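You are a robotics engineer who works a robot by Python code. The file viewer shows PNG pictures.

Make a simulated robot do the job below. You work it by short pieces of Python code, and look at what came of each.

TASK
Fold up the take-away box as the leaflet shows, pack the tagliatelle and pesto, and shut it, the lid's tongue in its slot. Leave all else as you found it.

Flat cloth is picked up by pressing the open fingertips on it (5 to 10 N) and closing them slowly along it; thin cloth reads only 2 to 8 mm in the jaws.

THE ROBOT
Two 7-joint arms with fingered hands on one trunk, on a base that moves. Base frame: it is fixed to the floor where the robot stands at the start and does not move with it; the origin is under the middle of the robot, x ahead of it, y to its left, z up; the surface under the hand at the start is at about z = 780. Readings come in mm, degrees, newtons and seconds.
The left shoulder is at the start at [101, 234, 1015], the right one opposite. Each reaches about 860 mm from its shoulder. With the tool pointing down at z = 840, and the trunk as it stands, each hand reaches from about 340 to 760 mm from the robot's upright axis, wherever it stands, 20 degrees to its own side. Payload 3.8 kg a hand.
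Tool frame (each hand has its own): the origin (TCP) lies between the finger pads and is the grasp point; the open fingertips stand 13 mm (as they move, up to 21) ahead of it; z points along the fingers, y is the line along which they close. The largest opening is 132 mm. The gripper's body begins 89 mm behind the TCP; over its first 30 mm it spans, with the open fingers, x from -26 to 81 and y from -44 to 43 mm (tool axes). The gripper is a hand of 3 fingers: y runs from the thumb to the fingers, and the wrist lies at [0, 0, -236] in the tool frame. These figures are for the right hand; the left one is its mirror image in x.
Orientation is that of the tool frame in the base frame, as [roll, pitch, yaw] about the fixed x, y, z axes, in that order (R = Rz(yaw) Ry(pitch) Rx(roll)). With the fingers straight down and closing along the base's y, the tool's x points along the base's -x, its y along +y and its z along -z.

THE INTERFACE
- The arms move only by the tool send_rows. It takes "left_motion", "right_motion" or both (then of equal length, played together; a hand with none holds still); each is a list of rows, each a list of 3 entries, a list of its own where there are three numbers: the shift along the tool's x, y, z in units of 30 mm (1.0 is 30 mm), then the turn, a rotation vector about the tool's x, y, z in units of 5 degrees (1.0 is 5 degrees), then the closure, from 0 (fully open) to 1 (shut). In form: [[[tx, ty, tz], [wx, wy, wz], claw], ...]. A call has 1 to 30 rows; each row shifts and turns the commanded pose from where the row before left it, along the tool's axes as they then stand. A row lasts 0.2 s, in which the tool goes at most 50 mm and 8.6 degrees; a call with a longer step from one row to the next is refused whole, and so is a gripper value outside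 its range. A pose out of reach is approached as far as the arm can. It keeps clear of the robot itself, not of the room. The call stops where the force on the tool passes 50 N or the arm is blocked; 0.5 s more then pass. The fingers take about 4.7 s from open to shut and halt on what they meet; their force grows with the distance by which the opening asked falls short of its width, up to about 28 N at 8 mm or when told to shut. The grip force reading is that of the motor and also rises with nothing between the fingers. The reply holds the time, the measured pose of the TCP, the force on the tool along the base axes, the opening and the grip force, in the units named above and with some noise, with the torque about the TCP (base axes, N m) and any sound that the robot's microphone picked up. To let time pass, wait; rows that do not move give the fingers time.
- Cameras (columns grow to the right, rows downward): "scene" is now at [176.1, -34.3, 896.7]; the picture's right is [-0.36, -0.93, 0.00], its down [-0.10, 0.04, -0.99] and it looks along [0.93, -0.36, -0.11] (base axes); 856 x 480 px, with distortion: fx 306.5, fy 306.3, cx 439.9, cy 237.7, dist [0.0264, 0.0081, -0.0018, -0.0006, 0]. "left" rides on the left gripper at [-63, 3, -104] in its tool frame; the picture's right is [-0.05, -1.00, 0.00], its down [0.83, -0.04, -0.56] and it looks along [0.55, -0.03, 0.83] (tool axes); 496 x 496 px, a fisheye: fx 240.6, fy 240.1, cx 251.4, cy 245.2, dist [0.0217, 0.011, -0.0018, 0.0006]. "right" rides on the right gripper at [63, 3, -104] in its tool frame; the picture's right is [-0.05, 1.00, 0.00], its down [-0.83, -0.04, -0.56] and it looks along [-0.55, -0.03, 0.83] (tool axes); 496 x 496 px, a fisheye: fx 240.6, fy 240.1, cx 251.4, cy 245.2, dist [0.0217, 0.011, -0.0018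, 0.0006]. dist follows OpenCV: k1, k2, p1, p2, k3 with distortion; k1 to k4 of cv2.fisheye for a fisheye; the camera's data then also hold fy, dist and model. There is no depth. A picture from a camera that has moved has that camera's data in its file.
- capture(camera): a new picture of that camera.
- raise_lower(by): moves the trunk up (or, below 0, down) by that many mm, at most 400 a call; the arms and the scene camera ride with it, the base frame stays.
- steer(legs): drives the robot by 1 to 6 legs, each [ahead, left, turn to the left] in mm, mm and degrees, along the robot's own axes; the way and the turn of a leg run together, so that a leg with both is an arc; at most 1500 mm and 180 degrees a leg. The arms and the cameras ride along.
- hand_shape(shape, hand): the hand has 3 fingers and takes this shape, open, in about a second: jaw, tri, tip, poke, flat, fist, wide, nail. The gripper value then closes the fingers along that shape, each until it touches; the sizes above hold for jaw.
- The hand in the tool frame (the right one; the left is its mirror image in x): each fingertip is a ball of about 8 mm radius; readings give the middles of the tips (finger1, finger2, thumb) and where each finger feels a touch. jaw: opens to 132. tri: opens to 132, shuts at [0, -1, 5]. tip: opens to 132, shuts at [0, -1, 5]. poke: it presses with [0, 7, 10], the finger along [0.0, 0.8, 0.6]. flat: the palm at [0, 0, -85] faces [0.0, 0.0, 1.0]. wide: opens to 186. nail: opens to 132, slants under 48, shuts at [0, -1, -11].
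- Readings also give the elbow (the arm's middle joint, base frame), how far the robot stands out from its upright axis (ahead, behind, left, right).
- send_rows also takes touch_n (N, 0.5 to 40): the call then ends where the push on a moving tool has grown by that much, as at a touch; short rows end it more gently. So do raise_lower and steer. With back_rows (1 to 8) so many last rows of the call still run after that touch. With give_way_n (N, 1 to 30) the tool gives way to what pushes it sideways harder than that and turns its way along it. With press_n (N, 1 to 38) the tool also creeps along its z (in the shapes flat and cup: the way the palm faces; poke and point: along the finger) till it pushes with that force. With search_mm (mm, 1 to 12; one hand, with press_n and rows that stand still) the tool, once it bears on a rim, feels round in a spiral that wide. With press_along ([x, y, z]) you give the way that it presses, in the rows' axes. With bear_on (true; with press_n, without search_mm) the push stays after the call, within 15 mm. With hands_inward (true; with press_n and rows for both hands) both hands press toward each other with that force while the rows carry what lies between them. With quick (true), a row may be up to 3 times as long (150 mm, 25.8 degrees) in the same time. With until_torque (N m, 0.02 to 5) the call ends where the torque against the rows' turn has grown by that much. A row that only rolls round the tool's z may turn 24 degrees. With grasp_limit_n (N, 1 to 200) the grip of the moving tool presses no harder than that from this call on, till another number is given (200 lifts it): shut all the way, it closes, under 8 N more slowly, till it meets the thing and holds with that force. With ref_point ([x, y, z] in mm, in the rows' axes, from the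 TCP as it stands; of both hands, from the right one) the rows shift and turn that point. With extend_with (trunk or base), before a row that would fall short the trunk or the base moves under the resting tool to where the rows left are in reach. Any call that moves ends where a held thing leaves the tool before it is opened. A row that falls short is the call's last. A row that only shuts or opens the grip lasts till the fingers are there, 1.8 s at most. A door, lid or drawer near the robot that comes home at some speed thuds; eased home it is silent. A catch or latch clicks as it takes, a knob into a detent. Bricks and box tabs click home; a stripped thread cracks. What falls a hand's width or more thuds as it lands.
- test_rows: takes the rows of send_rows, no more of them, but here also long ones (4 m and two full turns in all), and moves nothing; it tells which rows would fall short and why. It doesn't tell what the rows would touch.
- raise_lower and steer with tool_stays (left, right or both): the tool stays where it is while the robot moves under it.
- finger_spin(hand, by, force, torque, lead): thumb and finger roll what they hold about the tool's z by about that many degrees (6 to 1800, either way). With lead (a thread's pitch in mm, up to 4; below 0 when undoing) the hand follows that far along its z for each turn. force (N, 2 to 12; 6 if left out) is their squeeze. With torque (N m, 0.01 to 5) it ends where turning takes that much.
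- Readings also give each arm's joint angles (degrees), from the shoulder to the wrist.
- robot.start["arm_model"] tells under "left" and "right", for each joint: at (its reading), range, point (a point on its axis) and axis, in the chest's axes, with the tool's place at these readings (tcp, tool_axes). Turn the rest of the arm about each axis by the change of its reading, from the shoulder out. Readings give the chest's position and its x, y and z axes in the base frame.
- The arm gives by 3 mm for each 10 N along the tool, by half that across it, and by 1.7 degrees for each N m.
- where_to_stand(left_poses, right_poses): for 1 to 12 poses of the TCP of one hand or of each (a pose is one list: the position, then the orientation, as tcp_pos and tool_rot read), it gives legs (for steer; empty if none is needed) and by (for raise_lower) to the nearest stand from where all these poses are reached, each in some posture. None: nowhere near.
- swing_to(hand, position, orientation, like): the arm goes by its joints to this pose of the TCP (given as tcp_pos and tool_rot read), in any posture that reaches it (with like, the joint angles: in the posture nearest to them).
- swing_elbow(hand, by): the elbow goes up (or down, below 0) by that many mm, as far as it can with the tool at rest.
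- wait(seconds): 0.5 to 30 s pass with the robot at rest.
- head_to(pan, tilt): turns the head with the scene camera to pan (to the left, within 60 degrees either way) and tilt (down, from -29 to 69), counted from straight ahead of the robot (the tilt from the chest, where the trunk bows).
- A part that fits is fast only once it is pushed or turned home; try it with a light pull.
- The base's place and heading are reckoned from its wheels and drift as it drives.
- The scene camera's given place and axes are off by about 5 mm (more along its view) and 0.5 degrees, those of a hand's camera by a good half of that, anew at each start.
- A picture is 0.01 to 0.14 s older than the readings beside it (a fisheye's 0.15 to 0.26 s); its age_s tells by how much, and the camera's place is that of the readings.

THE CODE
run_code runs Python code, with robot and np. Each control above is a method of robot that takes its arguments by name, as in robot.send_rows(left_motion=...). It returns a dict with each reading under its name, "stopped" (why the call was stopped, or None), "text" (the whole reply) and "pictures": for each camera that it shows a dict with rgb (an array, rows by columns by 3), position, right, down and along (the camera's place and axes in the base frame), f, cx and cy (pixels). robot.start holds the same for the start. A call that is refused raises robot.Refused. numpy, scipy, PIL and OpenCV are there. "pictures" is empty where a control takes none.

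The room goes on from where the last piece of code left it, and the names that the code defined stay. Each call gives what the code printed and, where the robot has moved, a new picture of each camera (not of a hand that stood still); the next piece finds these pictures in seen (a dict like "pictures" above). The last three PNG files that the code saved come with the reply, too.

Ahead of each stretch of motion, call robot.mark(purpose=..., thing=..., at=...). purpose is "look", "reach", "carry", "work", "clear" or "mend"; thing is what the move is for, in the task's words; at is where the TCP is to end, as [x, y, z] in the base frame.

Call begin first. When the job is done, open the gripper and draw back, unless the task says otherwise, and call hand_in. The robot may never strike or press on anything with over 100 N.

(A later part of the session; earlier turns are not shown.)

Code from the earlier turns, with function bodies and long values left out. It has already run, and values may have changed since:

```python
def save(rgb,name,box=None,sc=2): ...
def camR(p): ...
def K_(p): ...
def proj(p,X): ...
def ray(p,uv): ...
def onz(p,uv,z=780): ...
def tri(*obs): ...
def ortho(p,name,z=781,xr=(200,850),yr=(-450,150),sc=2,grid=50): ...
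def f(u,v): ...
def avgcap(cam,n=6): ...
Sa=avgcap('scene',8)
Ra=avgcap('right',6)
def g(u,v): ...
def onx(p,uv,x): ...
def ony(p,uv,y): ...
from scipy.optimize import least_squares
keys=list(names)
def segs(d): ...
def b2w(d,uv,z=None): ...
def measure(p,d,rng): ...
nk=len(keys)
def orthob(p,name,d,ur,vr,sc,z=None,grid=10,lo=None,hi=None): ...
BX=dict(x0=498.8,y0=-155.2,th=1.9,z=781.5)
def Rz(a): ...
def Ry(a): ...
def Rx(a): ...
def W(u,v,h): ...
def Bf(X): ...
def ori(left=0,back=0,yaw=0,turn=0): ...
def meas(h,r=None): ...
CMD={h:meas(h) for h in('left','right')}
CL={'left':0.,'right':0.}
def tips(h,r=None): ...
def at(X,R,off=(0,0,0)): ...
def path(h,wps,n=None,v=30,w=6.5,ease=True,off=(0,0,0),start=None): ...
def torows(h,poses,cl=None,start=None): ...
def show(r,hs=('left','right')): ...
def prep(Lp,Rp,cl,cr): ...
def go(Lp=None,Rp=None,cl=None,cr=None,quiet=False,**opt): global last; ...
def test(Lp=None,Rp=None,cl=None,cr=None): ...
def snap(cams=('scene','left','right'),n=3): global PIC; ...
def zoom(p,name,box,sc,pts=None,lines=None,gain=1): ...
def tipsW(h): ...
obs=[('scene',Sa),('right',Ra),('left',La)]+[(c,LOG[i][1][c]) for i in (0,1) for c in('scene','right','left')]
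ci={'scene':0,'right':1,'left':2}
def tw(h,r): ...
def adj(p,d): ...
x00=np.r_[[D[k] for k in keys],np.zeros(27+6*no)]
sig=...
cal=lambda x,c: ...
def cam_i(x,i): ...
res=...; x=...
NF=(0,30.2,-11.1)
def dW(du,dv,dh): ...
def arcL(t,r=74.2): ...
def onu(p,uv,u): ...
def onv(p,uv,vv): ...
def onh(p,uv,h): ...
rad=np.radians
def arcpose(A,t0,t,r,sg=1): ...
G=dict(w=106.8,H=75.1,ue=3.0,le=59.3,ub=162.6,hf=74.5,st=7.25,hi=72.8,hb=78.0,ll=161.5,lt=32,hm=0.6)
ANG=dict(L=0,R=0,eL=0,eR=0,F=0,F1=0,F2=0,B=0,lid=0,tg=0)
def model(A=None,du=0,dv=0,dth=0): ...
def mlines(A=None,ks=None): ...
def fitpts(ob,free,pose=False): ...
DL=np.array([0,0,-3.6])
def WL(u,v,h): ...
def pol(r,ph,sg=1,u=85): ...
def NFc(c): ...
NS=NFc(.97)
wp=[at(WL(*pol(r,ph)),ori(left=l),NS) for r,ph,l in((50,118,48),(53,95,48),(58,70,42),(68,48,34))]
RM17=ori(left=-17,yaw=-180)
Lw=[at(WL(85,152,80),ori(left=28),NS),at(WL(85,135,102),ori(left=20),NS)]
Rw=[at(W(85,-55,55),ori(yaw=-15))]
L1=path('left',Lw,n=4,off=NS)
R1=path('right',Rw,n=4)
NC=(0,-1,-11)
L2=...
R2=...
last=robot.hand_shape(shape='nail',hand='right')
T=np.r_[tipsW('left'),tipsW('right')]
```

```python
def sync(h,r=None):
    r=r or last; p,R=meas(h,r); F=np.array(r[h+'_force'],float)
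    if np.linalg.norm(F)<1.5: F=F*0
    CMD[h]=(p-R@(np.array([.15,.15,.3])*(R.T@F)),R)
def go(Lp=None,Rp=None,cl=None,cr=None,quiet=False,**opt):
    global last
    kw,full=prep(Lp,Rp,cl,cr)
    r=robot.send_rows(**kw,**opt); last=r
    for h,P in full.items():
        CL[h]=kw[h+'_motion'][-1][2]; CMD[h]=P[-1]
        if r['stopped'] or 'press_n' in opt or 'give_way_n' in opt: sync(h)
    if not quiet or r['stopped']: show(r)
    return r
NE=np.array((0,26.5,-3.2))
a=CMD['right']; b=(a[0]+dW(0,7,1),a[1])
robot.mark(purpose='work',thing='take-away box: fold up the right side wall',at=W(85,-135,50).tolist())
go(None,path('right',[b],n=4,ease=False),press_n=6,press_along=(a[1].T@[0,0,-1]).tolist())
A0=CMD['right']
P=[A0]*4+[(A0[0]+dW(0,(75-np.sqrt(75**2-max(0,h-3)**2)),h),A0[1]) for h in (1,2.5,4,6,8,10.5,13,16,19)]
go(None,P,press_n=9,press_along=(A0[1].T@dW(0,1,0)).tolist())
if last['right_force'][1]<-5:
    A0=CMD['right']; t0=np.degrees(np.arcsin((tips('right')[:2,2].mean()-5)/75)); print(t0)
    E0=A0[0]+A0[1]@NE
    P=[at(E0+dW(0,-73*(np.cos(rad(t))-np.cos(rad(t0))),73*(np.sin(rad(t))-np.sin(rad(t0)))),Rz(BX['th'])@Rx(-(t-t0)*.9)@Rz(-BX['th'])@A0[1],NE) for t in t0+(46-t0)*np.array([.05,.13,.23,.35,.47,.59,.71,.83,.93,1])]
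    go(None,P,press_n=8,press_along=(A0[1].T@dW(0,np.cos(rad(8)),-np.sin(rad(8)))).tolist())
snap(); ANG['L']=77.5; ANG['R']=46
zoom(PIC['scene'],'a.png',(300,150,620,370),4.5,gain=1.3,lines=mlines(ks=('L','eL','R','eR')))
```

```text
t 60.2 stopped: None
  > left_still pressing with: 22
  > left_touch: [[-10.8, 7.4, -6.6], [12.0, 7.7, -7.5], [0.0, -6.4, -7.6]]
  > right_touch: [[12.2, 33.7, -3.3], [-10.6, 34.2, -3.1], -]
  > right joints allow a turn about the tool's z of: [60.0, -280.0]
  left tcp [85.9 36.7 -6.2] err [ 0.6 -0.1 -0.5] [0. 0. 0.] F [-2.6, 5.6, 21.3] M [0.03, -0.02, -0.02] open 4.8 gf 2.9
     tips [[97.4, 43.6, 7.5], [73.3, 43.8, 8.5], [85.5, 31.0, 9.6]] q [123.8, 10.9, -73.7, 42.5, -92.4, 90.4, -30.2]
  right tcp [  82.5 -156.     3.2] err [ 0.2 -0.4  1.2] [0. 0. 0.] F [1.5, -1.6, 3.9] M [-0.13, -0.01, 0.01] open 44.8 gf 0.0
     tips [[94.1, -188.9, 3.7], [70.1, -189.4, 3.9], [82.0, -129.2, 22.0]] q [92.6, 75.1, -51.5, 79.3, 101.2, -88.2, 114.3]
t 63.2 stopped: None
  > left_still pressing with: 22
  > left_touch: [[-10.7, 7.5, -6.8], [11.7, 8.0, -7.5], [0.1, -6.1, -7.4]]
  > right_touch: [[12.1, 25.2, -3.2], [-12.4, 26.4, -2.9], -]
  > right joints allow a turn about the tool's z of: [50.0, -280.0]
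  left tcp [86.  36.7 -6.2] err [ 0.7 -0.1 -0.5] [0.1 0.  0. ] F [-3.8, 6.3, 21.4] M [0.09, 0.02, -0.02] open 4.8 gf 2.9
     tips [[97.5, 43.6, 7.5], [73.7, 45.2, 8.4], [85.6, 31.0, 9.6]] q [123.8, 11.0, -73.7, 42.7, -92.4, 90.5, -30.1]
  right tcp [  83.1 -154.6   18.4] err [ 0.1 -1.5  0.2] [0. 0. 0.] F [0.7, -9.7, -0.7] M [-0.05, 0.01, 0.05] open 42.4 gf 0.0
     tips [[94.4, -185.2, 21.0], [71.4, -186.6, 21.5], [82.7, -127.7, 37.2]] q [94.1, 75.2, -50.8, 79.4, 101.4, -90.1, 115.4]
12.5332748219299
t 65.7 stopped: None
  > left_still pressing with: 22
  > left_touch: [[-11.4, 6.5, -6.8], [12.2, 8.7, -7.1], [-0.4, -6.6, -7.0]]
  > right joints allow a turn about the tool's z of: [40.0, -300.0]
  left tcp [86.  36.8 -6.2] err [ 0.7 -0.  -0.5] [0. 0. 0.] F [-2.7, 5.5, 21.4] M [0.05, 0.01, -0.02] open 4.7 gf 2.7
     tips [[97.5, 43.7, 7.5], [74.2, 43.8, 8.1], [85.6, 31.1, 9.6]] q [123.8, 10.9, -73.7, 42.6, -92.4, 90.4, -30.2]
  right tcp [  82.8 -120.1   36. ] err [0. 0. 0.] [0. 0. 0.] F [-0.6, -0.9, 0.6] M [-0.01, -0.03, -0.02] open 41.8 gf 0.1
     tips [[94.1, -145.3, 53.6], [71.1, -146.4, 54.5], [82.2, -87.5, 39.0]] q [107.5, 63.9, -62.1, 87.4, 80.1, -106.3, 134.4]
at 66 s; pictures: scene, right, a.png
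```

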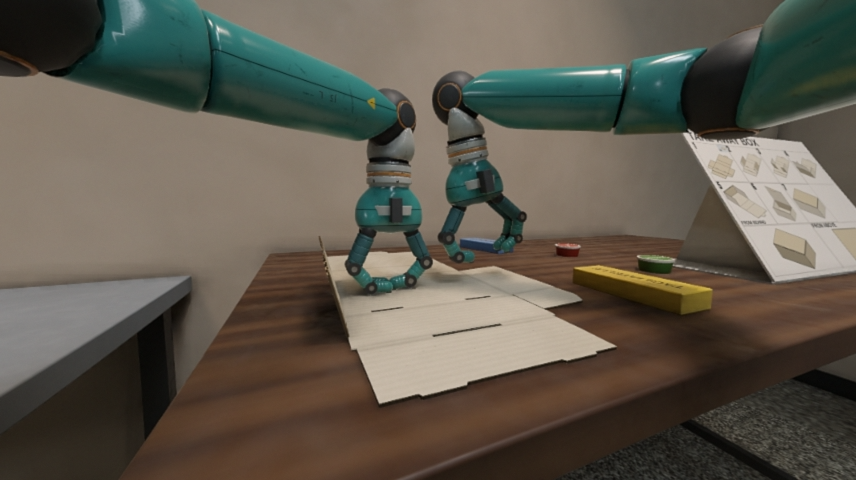

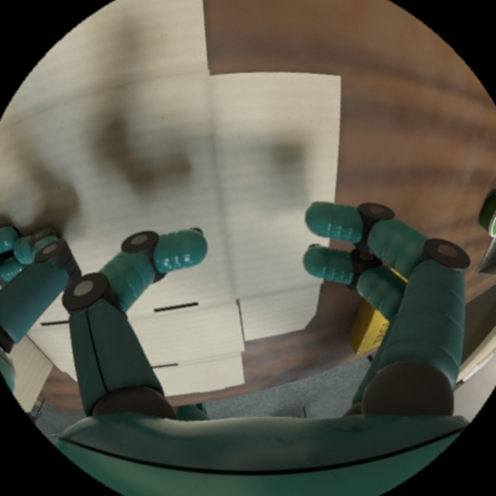

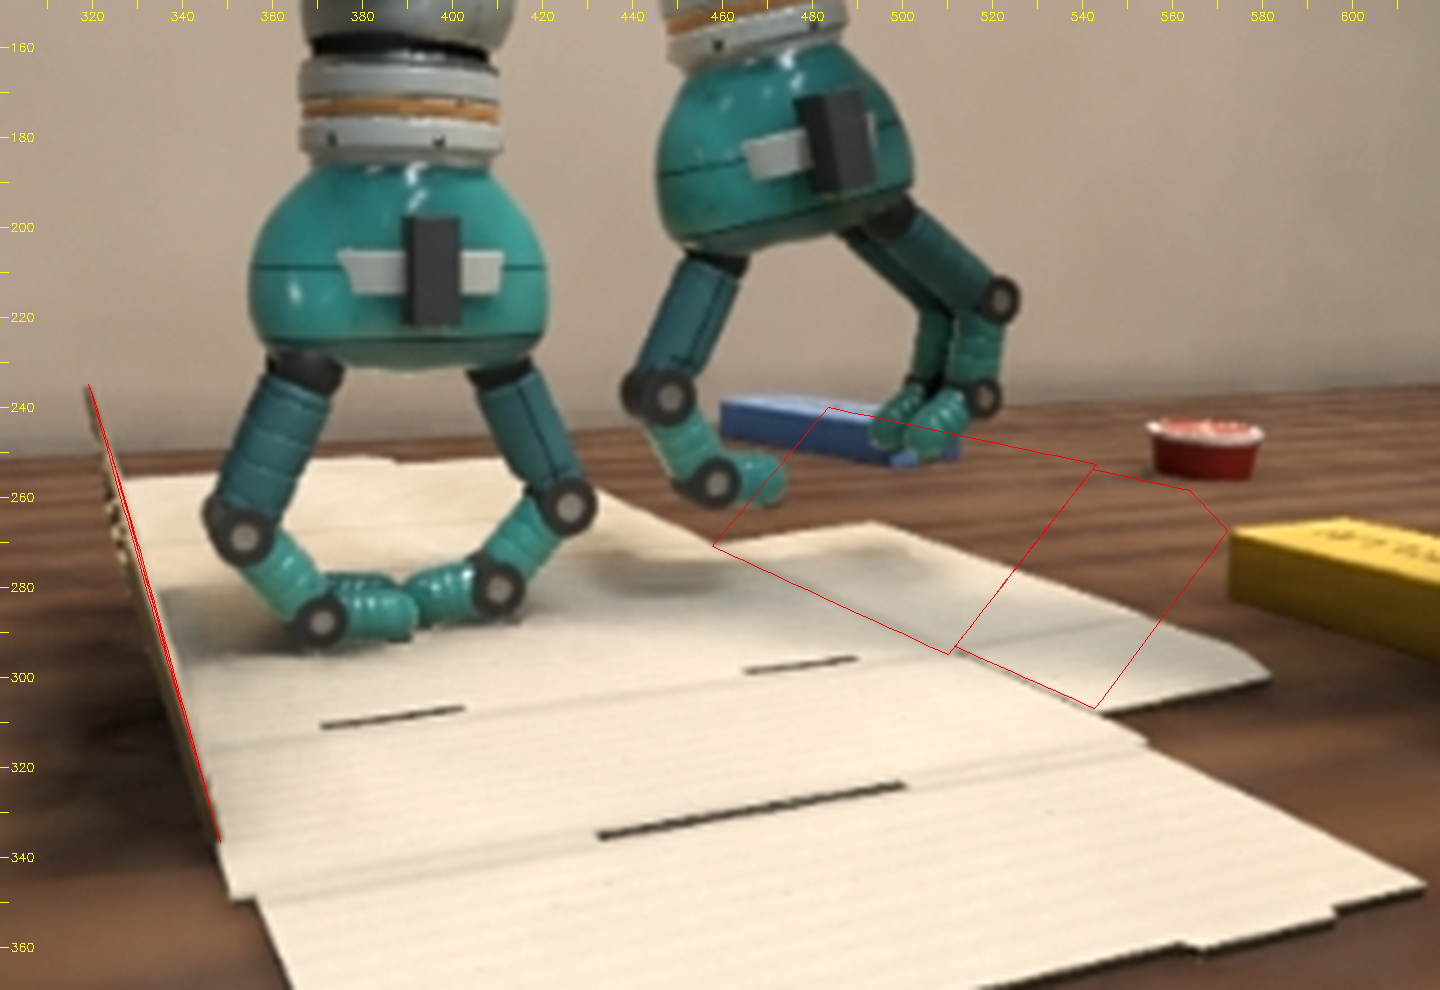

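```python
WR=WL
robot.mark(purpose='mend',thing='take-away box: catch the right side wall edge again',at=at(WR(85,-190,9),RM17,NF)[0].tolist())
go(None,path('right',[at(WR(85,-186,36),ori(left=-6,yaw=-180),NF),at(WR(85,-197,20),ori(left=-14,yaw=-180),NF),at(WR(85,-194,9),RM17,NF)],n=10,off=NF))
A0=CMD['right']; dh=min(0,5.5-tips('right')[:2,2].mean()); print(dh)
A1=(A0[0]+dW(0,2,dh),A0[1])
P=[A1]*5+[arcpose(A1,3,t,74,-1) for t in (4,6,8.5,11,14,17,20,23,26,29,32,35,38,41,44,47,49)]
robot.mark(purpose='work',thing='take-away box: fold up the right side wall',at=P[-1][0].tolist())
go(None,P,press_n=8,press_along=(A0[1].T@dW(0,1,0)).tolist())
snap(); ANG['R']=49
zoom(PIC['scene'],'a.png',(300,150,620,370),4.5,gain=1.3,lines=mlines(ks=('L','eL','R','eR')))
```

```text
t 68.6 stopped: None
  > left_still pressing with: 22
  > left_touch: [[-10.9, 6.8, -6.5], [12.6, 8.2, -7.4], [0.3, -5.2, -7.0]]
  > right_touch: [[11.8, 32.9, -3.8], [-11.5, 32.1, -2.8], -]
  > right joints allow a turn about the tool's z of: [60.0, -280.0]
  left tcp [86.  36.7 -6.2] err [ 0.7 -0.1 -0.5] [-0.1 -0.  -0. ] F [-3.2, 4.4, 20.1] M [0.04, 0.01, -0.01] open 4.7 gf 2.7
     tips [[98.0, 42.8, 7.8], [74.2, 43.8, 8.1], [85.6, 31.0, 9.6]] q [123.8, 10.9, -73.7, 42.6, -92.4, 90.4, -30.2]
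  right tcp [  87.3 -161.7    3.6] err [ 2.3  0.2 -0. ] [-0.   0.2  0.1] F [-0.1, 0.3, 0.7] M [-0.03, -0.01, -0.02] open 42.2 gf 0.0
     tips [[98.9, -192.3, 5.8], [75.9, -193.9, 6.2], [86.6, -135.2, 22.8]] q [91.2, 74.2, -48.7, 77.2, 100.6, -89.5, 112.4]
-0.4831839881397286
t 73.5 stopped: None
  > left_still pressing with: 22
  > left_touch: [[-11.6, 7.1, -7.1], [12.5, 7.6, -7.0], [-0.3, -5.7, -6.3]]
  > right_touch: [[10.8, 25.7, -2.5], [-12.0, 25.9, -3.7], -]
  > right joints allow a turn about the tool's z of: [50.0, -290.0]
  left tcp [86.1 36.7 -6.2] err [ 0.8 -0.1 -0.5] [0. 0. 0.] F [-4.0, 6.3, 21.6] M [0.04, 0.02, 0.01] open 4.8 gf 2.5
     tips [[97.6, 43.9, 8.1], [74.3, 43.7, 8.1], [85.7, 31.0, 9.6]] q [123.8, 10.9, -73.7, 42.6, -92.4, 90.5, -30.2]
  right tcp [  87.5 -133.7   54.5] err [-0.1 -0.4 -0.2] [0. 0. 0.] F [-0.9, -2.7, -1.1] M [-0.01, 0.0, 0.03] open 42.3 gf 0.0
     tips [[99.1, -165.6, 56.7], [76.1, -165.9, 57.2], [86.9, -107.1, 73.6]] q [96.8, 73.0, -47.3, 78.9, 100.9, -94.9, 118.1]
at 74 s; pictures: scene, right, a.png
```

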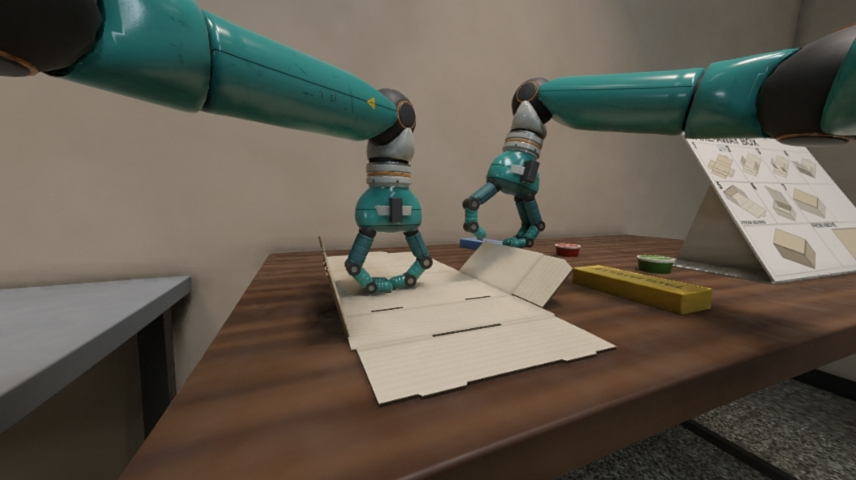

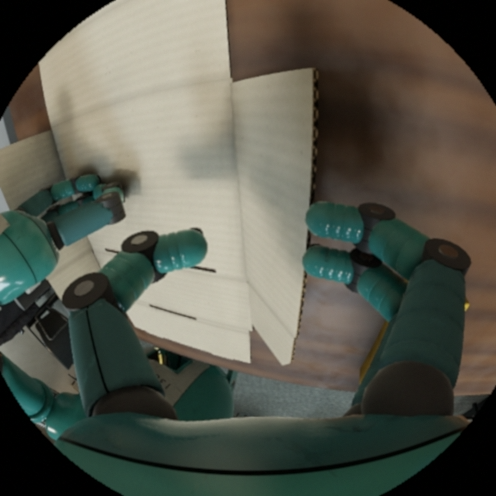

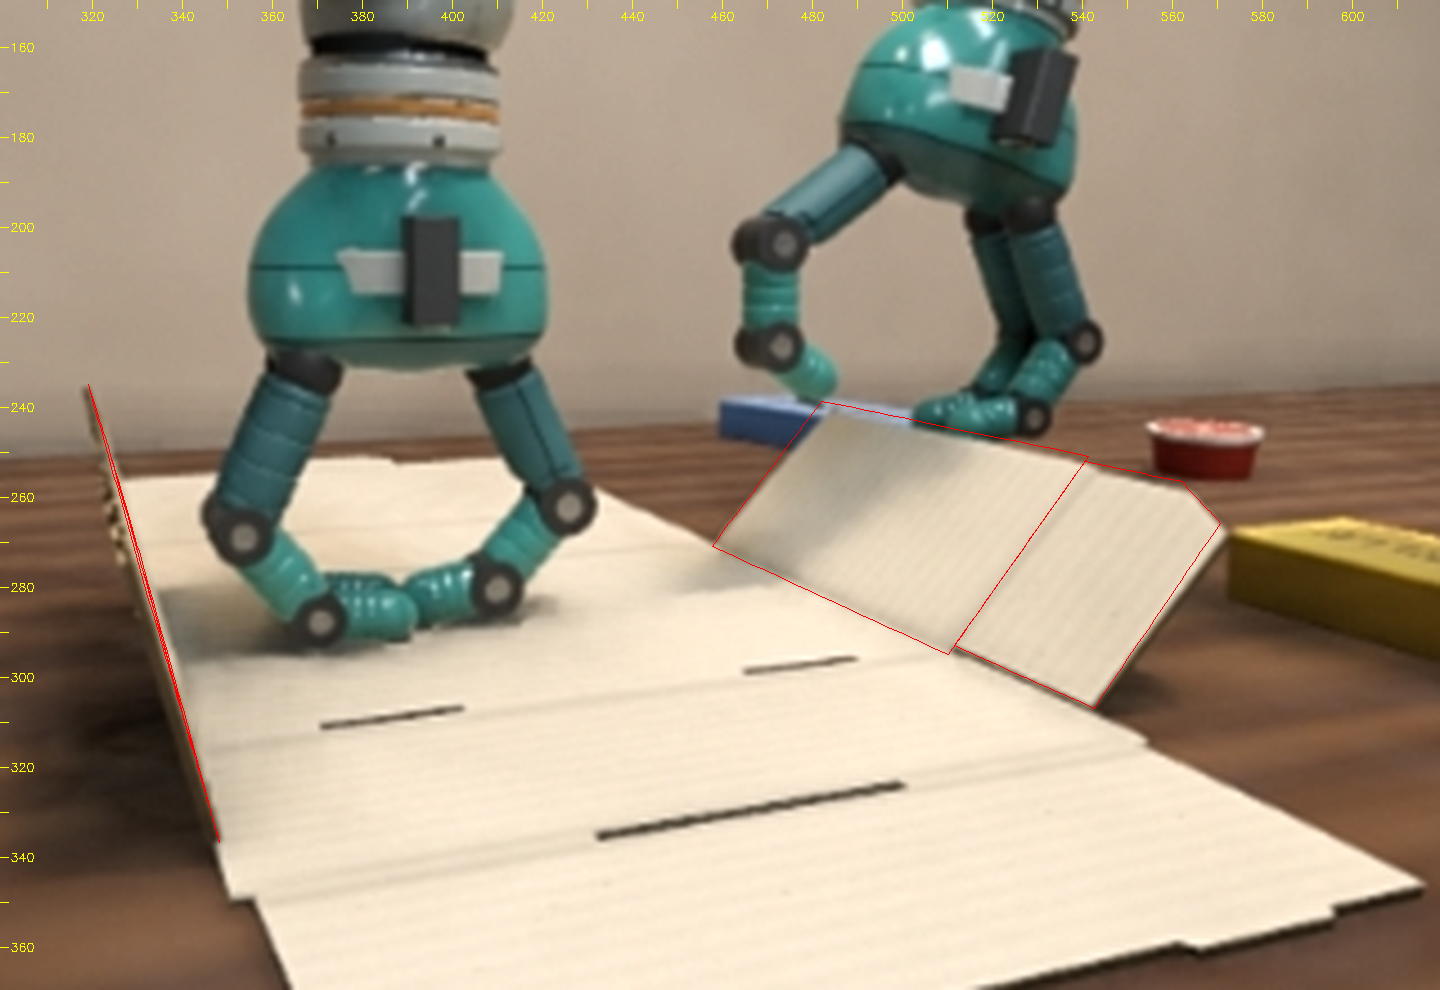

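```python
A0=CMD['right']; E0=A0[0]+A0[1]@NE; base=E0-W(*pol(73.5,45,-1))
print(base)
seq=[(73,47,19),(72.3,51,23),(72,56,28),(71.6,61,33),(71,66,38),(70,71,43),(68,77,47),(64,84,51),(60,92,53),(58,101,55),(57,110,55),(56,118,55)]
P=[at(W(*pol(r,t-1,-1))+base*(1-i/12)+DL*i/12,ori(left=-l,yaw=-180),NE) for i,(r,t,l) in enumerate(seq)]
robot.mark(purpose='work',thing='take-away box: fold up and crease the right side wall',at=P[-1][0].tolist())
go(None,P)
snap(); ANG['R']=118
zoom(PIC['scene'],'a.png',(300,150,620,370),4.5,gain=1.3,lines=mlines(ks=('L','eL','R','eR')))
```

```text
[ 2.74 -0.74 -2.46]
t 76.3 stopped: None
  > left_still pressing with: 22
  > left_touch: [[-10.9, 7.2, -7.5], [11.6, 8.1, -7.0], [-0.3, -6.3, -6.8]]
  > right_touch: [[10.3, 26.7, -3.2], [-12.8, 25.0, -2.9], -]
  > right joints allow a turn about the tool's z of: [70.0, -280.0]
  left tcp [86.1 36.7 -6.2] err [ 0.8 -0.1 -0.5] [0. 0. 0.] F [-2.5, 5.2, 20.5] M [0.08, -0.01, 0.0] open 4.8 gf 2.9
     tips [[97.6, 43.9, 8.1], [74.3, 43.7, 8.1], [85.7, 31.0, 9.6]] q [123.8, 10.9, -73.7, 42.6, -92.4, 90.4, -30.2]
  right tcp [ 82.7 -63.3  67.4] err [-2.5  0.3  0.5] [ 0.1 -0.1 -0.2] F [0.8, -2.6, 1.9] M [-0.05, -0.03, 0.01] open 42.5 gf 0.1
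     tips [[94.1, -89.8, 49.4], [70.9, -88.1, 49.2], [82.0, -54.3, 98.9]] q [79.6, 69.7, -31.8, 75.0, 127.1, -82.3, 107.7]
at 76 s; pictures: scene, right, a.png
```

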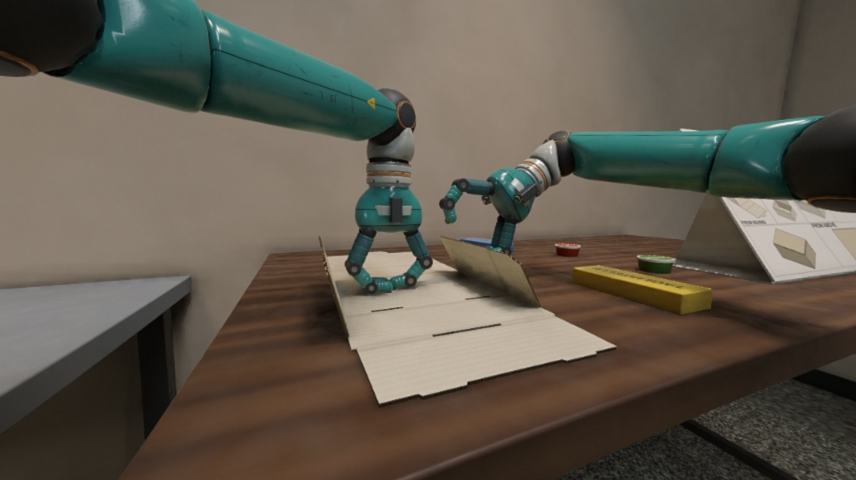

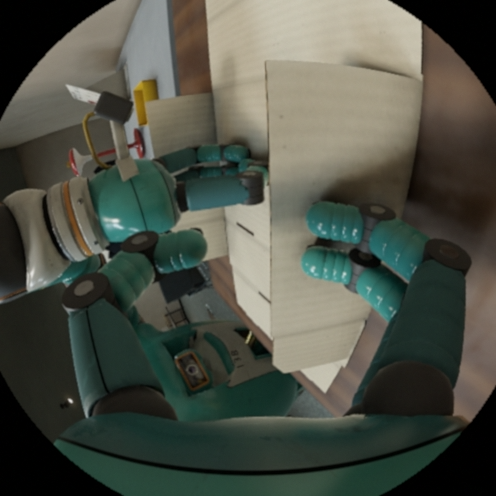

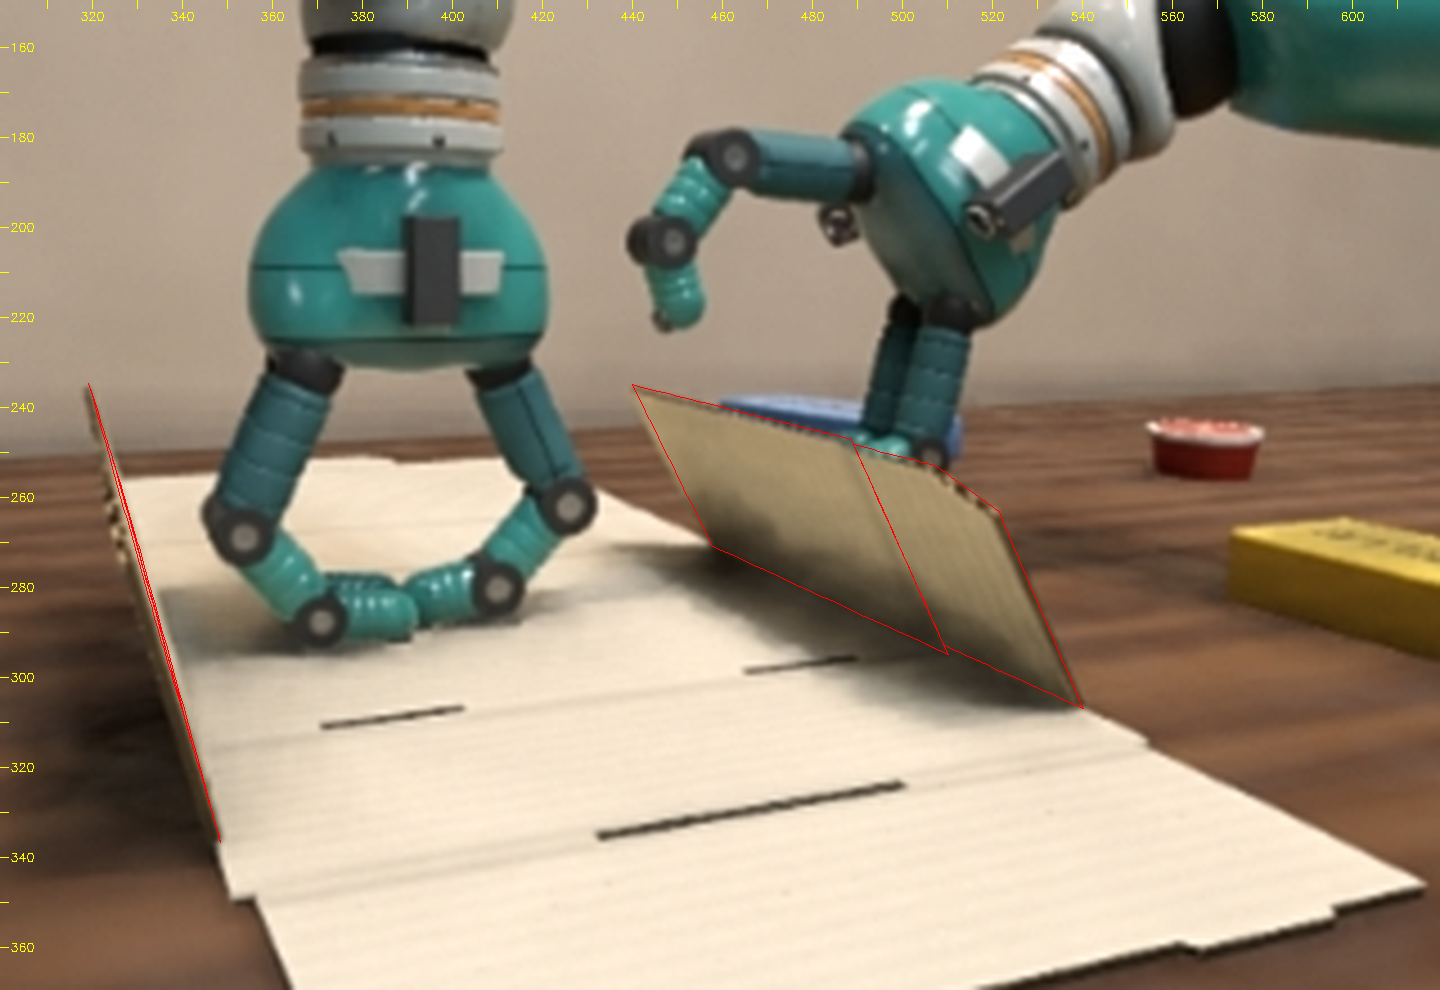

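```python
P=[at(WR(*pol(r,t,-1)),ori(left=-l,yaw=-180),NE) for r,t,l in((56,121,55),(56,126,53),(56,131,50),(56,134,48),(56,136,47))]
go(None,P+[P[-1]]*3,quiet=True); print(last['right_mean force'])
for i in range(3):
    last=robot.wait(seconds=2); print(last['right_mean force'] if 'right_mean force' in last else last['right_force'])
show(last,('right',))
snap(); ANG['R']=137
zoom(PIC['scene'],'a.png',(300,150,620,370),4.5,gain=1.3,lines=mlines(ks=('L','eL','R','eR')))
```

```text
[-0.88, -3.28, 3.72]
[-0.94, -2.76, 3.88]
[-1.08, -2.36, 4.05]
[-0.81, -2.69, 3.92]
t 84.0 stopped: None
  > left_mean force: [-2.0, 5.02, 20.57]
  > left_still pressing with: 22
  > left_touch: [[-10.7, 7.1, -6.7], [11.5, 8.2, -6.8], [0.2, -6.0, -6.6]]
  > right_mean force: [-0.81, -2.69, 3.92]
  > right_touch: [[10.3, 25.1, -1.7], [-12.9, 25.4, -2.1], -]
  right tcp [ 83.9 -47.1  55.3] err [-1.1 -1.   2.2] [ 0.4 -0.1 -0.3] F [0.3, -2.6, 3.6] M [-0.12, 0.04, -0.06] open 42.9 gf 0.0
     tips [[96.4, -75.6, 41.2], [71.7, -75.9, 39.8], [83.3, -33.9, 85.3]] q [83.8, 70.1, -37.4, 79.4, 121.2, -80.0, 113.1]
at 84 s; pictures: scene, right, a.png
```

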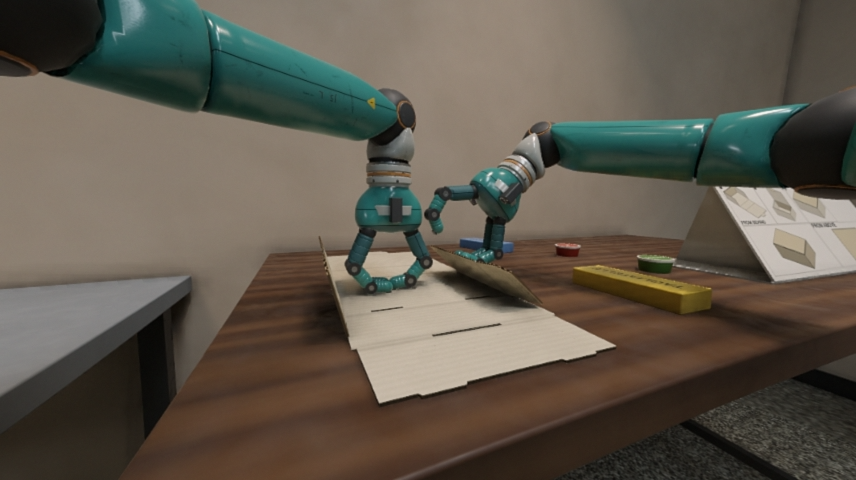

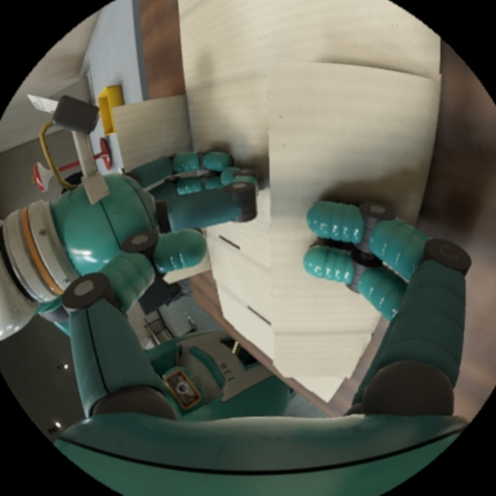

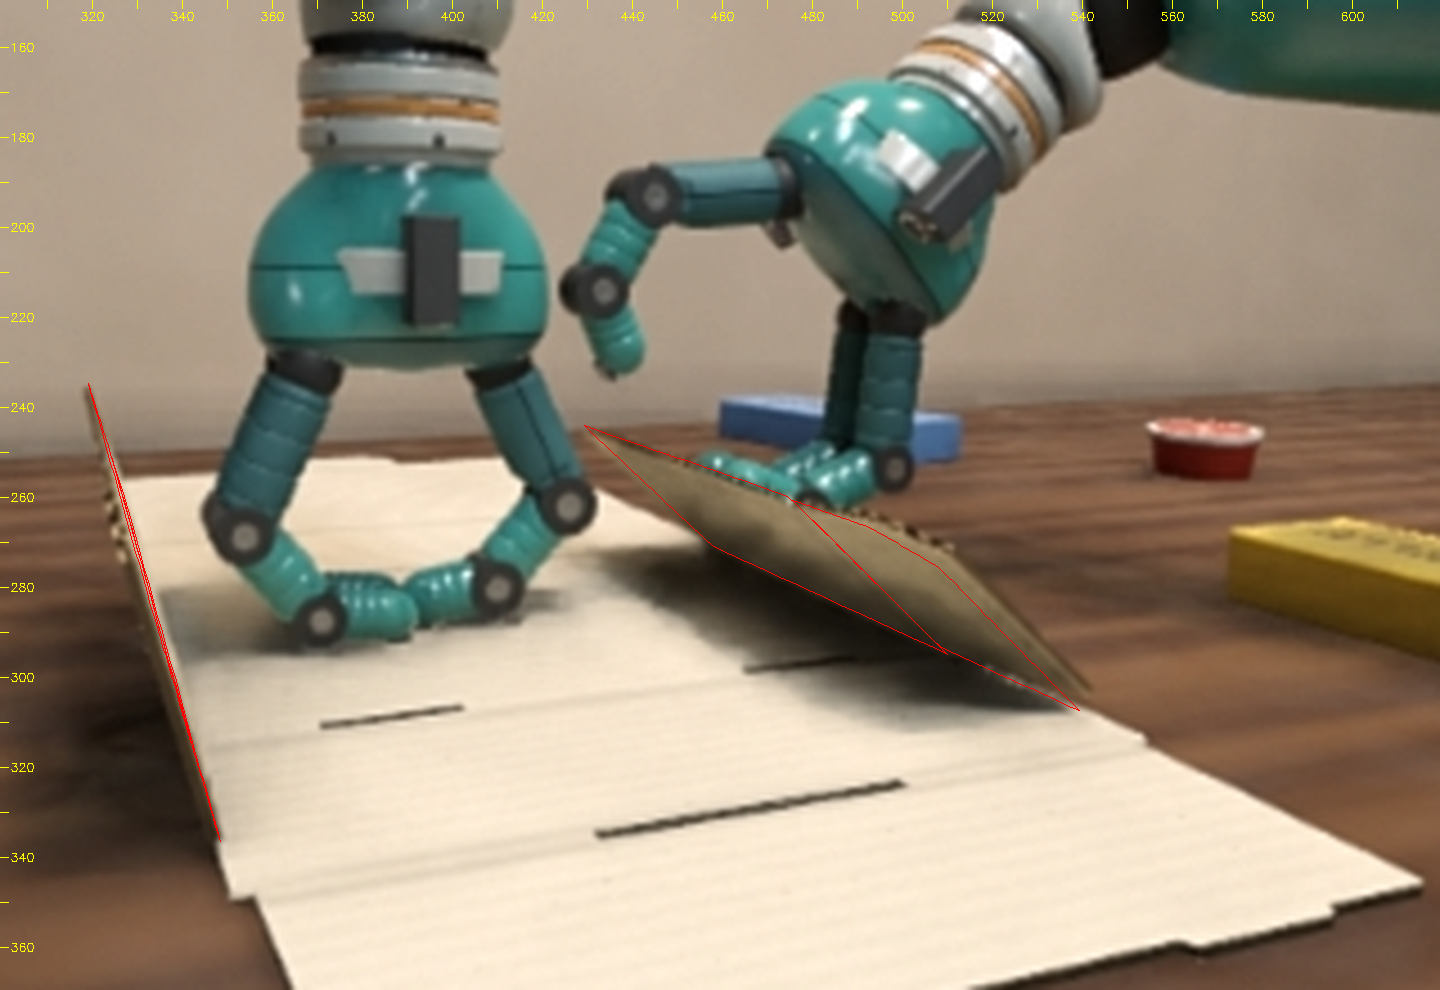

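```python
x00[keys.index('z')]=782.; sig[keys.index('z')]=.3
sig[nk+27:]=np.concatenate([([.3,.3,.3,.05,.05,.05] if c=='scene' else [1.5,1.5,1.5,.15,.15,.15]) for c,_ in obs])
o=least_squares(res,x,loss='soft_l1',max_nfev=30); x=o.x
D=dict(zip(keys,x)); print({k:round(float(v),1) for k,v in D.items()}); print(x[nk:nk+27].reshape(3,9))
CAL={c:cal(x,c) for c in ci}
print(BX)
S1,R1_=adj(Sa,CAL['scene']),adj(Ra,CAL['right'])
def g2(u,v): return (230+(u+.5)/3.2-.5,220+(v+.5)/3.2-.5)
for nm,a,b in (('near left top',g2(1448,238),f(326,497)),('near right top',g2(1546,219),f(238,517)),('far left top',g2(1099,153),f(414,733)),('near left bottom',g2(1446,302),f(342,483))):
    X,e=tri((S1,a),(R1_,b)); print(nm,X,Bf(X),e)
print(tri((S1,g2(1365,118)),(R1_,f(172,742))))
zoom(R1_,'a.png',(40,180,190,320),8); zoom(S1,'b.png',(560,235,730,320),8,gain=1.5)
```

```text
{'x0': 499.8, 'y0': -156.3, 'th': 1.9, 'z': 782.4, 'wo': 181.8, 'ub': 162.9, 'we': 180.0, 'ue': -53.9, 'wf': 108.4, 'wi0': 103.8, 'wi1': 101.2, 'ui': -152.1, 'ut': -155.0, 'wl': 106.8, 'ul': 403.7, 'utg': 435.4, 's0': 3.0, 's1': 7.0, 't0': -82.0, 't1': -78.0, 'ts': 36.0, 'sa': 40.0, 'sb': 76.0}
[[ 0.24 -4.93 -5.65 -0.27 -0.19 -0.35  0.21 -0.66 -0.49]
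 [-2.44  2.32  4.3   0.16 -0.14 -0.05  0.6   0.03 -0.15]
 [-1.08 -1.12 -6.75 -0.05  0.26 -0.02 -0.23 -0.01 -0.65]]
{'x0': 501.9, 'y0': -156.2, 'th': 1.85, 'z': 784.1}
near left top [ 386.9 -400.6  803.4] [-122.83 -240.56   21.  ] [1.2, 1.2]
near right top [ 390.  -454.6  804.6] [-121.47 -294.63   22.2 ] [0.1, 0.1]
far left top [ 537.1 -395.3  802.9] [  27.46 -240.11   20.5 ] [0.7, 0.7]
near left bottom [ 388.5 -403.7  780. ] [-121.33 -243.71   -2.4 ] [0.5, 0.5]
(array([ 550.3, -596.8,  806.6]), [0.3, 0.3])
at 84 s; pictures: a.png, b.png
```

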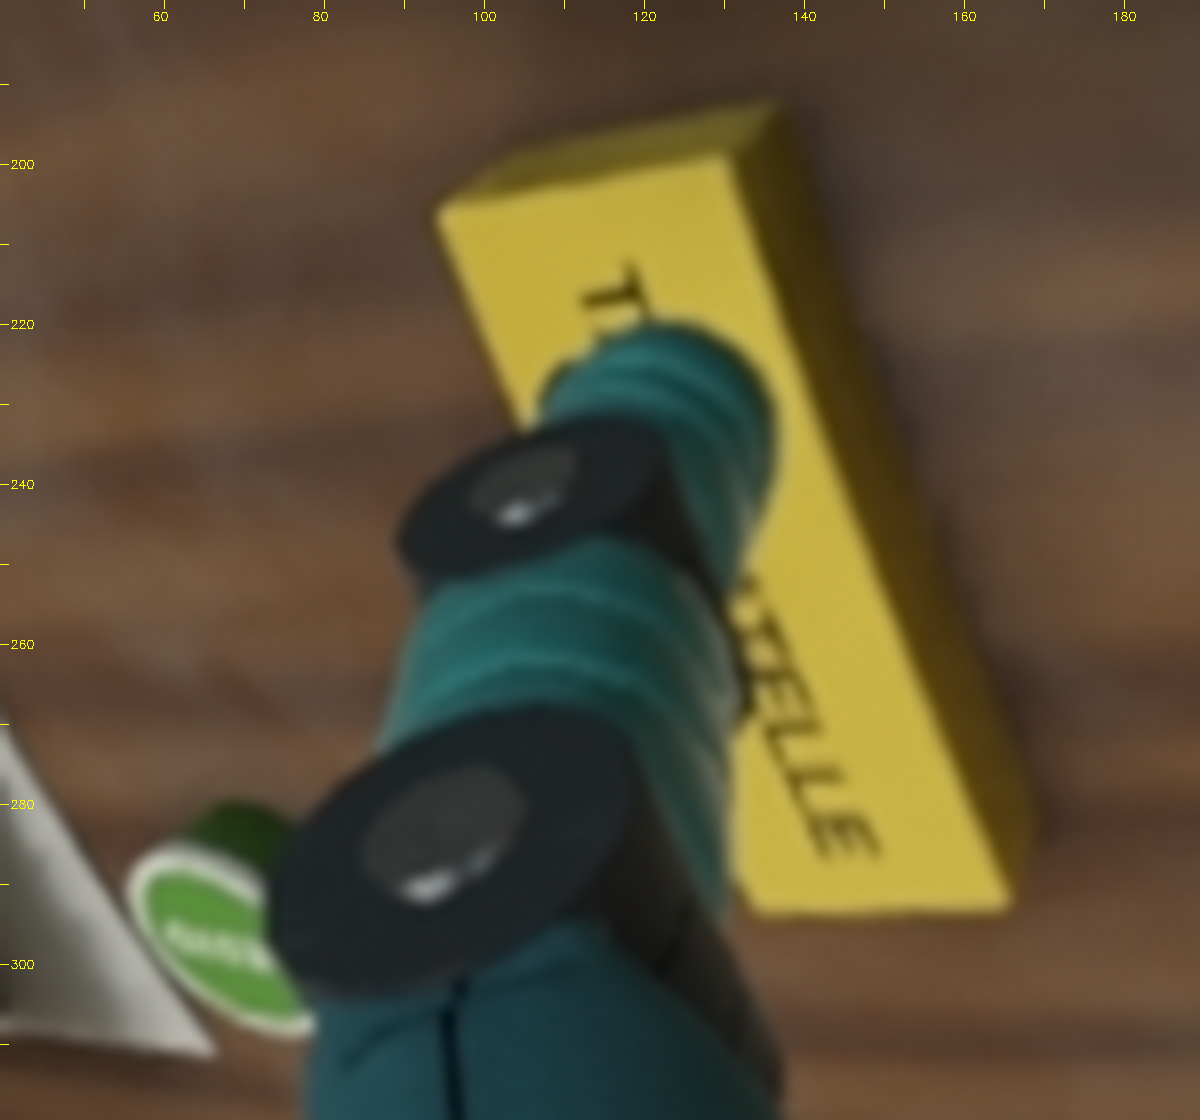

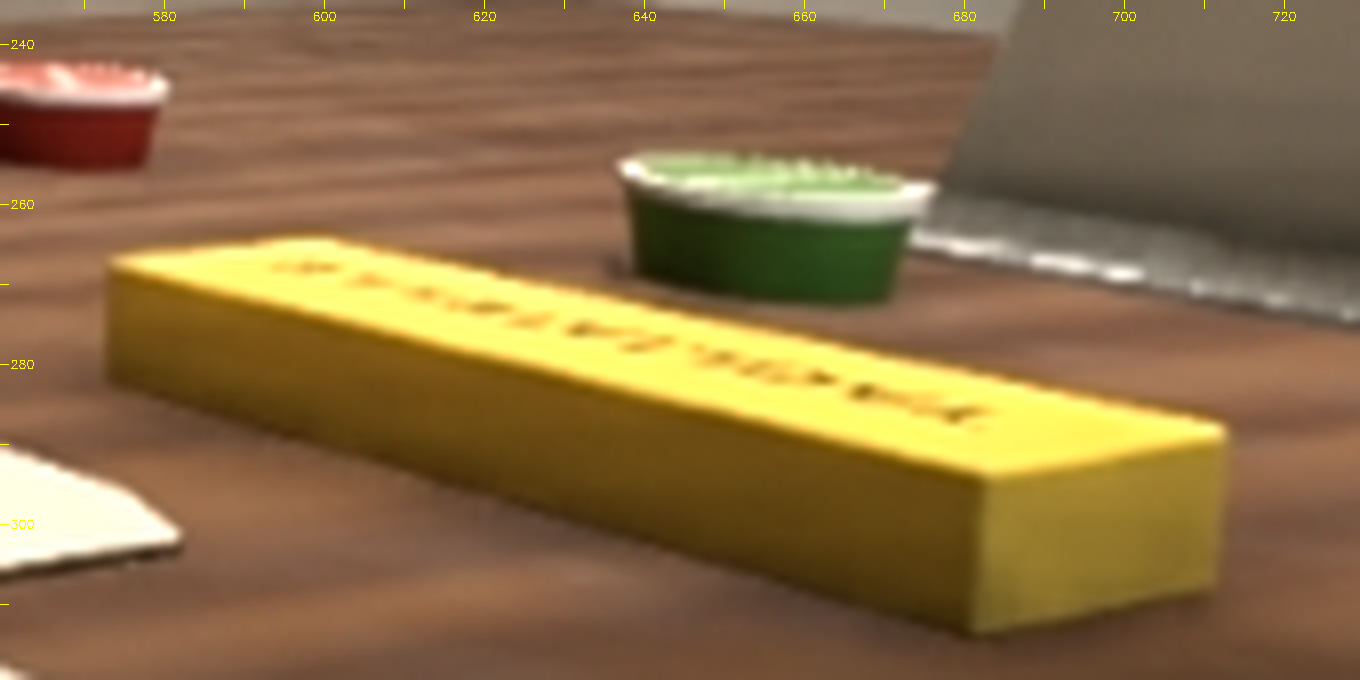

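```python
ZT=780.; G['hm']=1.4; DL=np.array([0,0,-1.2]); BX.update(x0=502.1,y0=-156.4,z=782.4)
TH=np.array((0,-39,4.)); TN=np.array((0,-31,-12.))
def oR(l,b=0,t=0): return ori(left=-l,back=b,yaw=-180,turn=t)
P1=path('right',[at(WR(*pol(56,110,-1)),oR(50),NE),at(WR(*pol(58,72,-1,u=78)),oR(50),NE),at(WR(35,-150,102),oR(42),TN),at(WR(-22,-160,66),oR(21),TH),at(WR(-40,-147,34),oR(8),TH)],n=19)
cr=[.67]*11+[.55]*8
robot.mark(purpose='reach',thing='take-away box: right ear',at=P1[-1][0].tolist())
go(None,P1,cr=cr); print(last['right_fingertips'])
snap(); ANG['R']=77
zoom(PIC['scene'],'a.png',(300,150,620,370),4.5,gain=1.3,lines=mlines(ks=('L','eL','R','eR')))
```

```text
t 88.4 stopped: None
  > left_still pressing with: 22
  > left_touch: [[-11.2, 7.1, -6.7], [11.7, 8.4, -7.1], [0.3, -5.9, -6.8]]
  > right joints allow a turn about the tool's z of: [40.0, -300.0]
  left tcp [86.  36.8 -3.8] err [ 0.9 -0.2 -0.5] [-0.1 -0.1 -0. ] F [-1.8, 4.3, 23.8] M [0.03, 0.03, -0.02] open 4.7 gf 2.4
     tips [[97.9, 43.0, 10.7], [74.2, 43.9, 10.5], [85.6, 31.1, 12.0]] q [123.4, 10.8, -73.8, 42.5, -92.5, 90.1, -30.2]
  right tcp [ -40.3 -184.6   31.1] err [-0.3  1.6 -0.2] [ 0.5 -0.1 -0. ] F [0.1, -0.1, -0.3] M [0.02, 0.04, -0.01] open 58.5 gf 0.1
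     tips [[-28.8, -222.5, 28.7], [-51.8, -222.2, 28.3], [-40.6, -147.4, 40.4]] q [73.8, 95.4, -36.2, 110.3, 103.1, -86.0, 125.7]
[[11.5, 37.8, -3.2], [-11.5, 37.6, -2.8], [-0.3, -38.2, -3.7]]
at 88 s; pictures: scene, right, a.png
```

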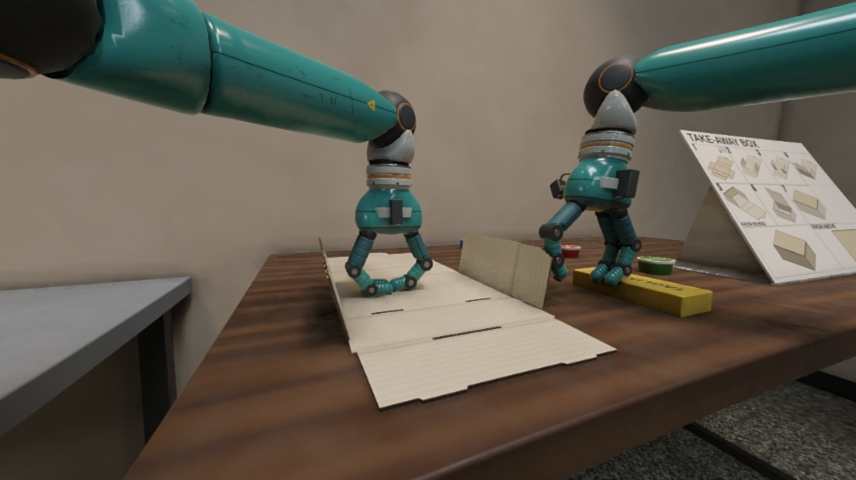

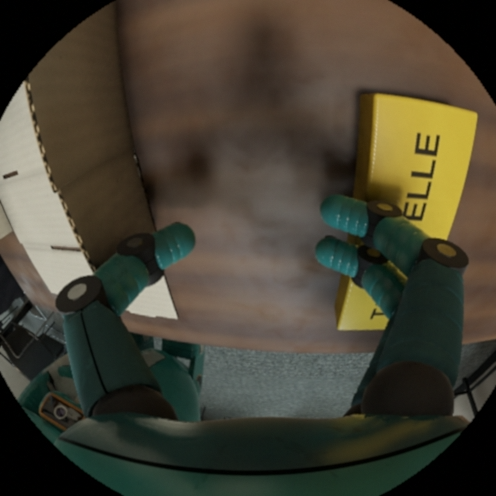

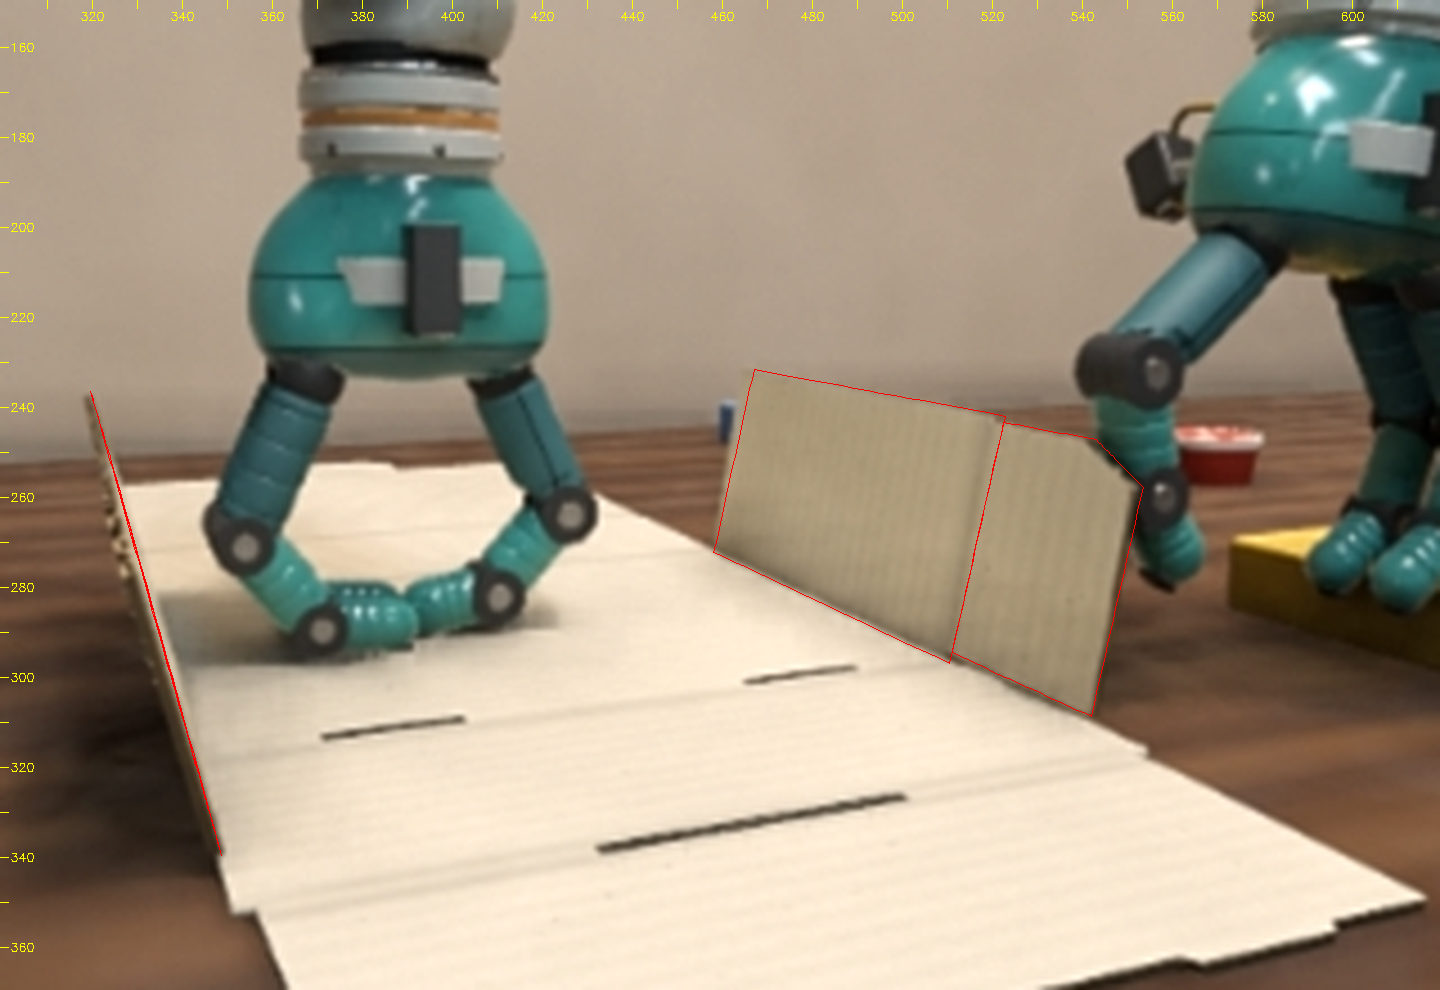

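```python
def THc(c): return np.array((0,-(74.8-66*c),np.interp(c,[.48,.55,.63],[4,-3.7,-12])))
def earp(ph,h,sg,r=44,out=0): return (3-r*np.cos(rad(ph)),sg*(106.8+out-r*np.sin(rad(ph))),h)
seqE=[(-38,34,7,0,.52,0,53),(-27,26,6,0,.48,0,48),(-12,21,4,0,.48,0,45),(4,19,3,0,.48,0,44),(20,18,2,1,.48,0,44),(36,19,1,3,.48,0,45),(52,22,1,4,.48,0,45),(66,25,0,5,.48,0,45),(76,28,0,6,.48,1,45)]
P=[at(WR(*earp(ph,h,-1,r,o_)),oR(l,b),THc(c)) for ph,h,l,b,c,o_,r in seqE]
robot.mark(purpose='work',thing='take-away box: fold in the right ear',at=WR(35,-103,28).tolist())
go(None,P,cr=[q[4] for q in seqE]); print(last['right_fingertips'])
snap(); ANG['R']=85; ANG['eR']=90
zoom(PIC['scene'],'a.png',(300,150,620,370),4.5,gain=1.3,lines=mlines(ks=('L','eL','R','eR')))
```

```text
t 90.7 stopped: None
  > left_still pressing with: 22
  > left_touch: [[-10.9, 7.7, -6.8], [11.8, 8.1, -7.4], [0.9, -5.8, -6.6]]
  > right_touch: [-, -, [-4.9, -39.5, 9.7]]
  > right joints allow a turn about the tool's z of: [20.0, -310.0]
  left tcp [86.2 35.1 -2.2] err [ 1.  -1.9  1.1] [0.1 0.1 0.1] F [2.9, 6.2, 19.7] M [0.01, 0.05, -0.06] open 4.7 gf 2.8
     tips [[98.1, 41.5, 12.2], [75.1, 43.1, 11.6], [86.6, 29.0, 12.8]] q [123.5, 10.5, -73.8, 41.6, -92.5, 90.3, -30.6]
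  right tcp [  -9.9 -113.4   34.9] err [-1.6 -6.2  4.1] [0.1 0.1 0.3] F [-6.7, -14.9, 10.5] M [0.24, 0.16, 0.35] open 67.2 gf 0.1
     tips [[2.3, -155.6, 33.6], [-21.1, -156.8, 30.1], [-9.1, -76.2, 34.6]] q [86.1, 79.7, -40.7, 115.9, 87.2, -96.7, 144.0]
[[11.8, 42.2, 2.5], [-11.9, 43.3, 3.5], [0.9, -37.2, 0.5]]
at 91 s; pictures: scene, right, a.png
```

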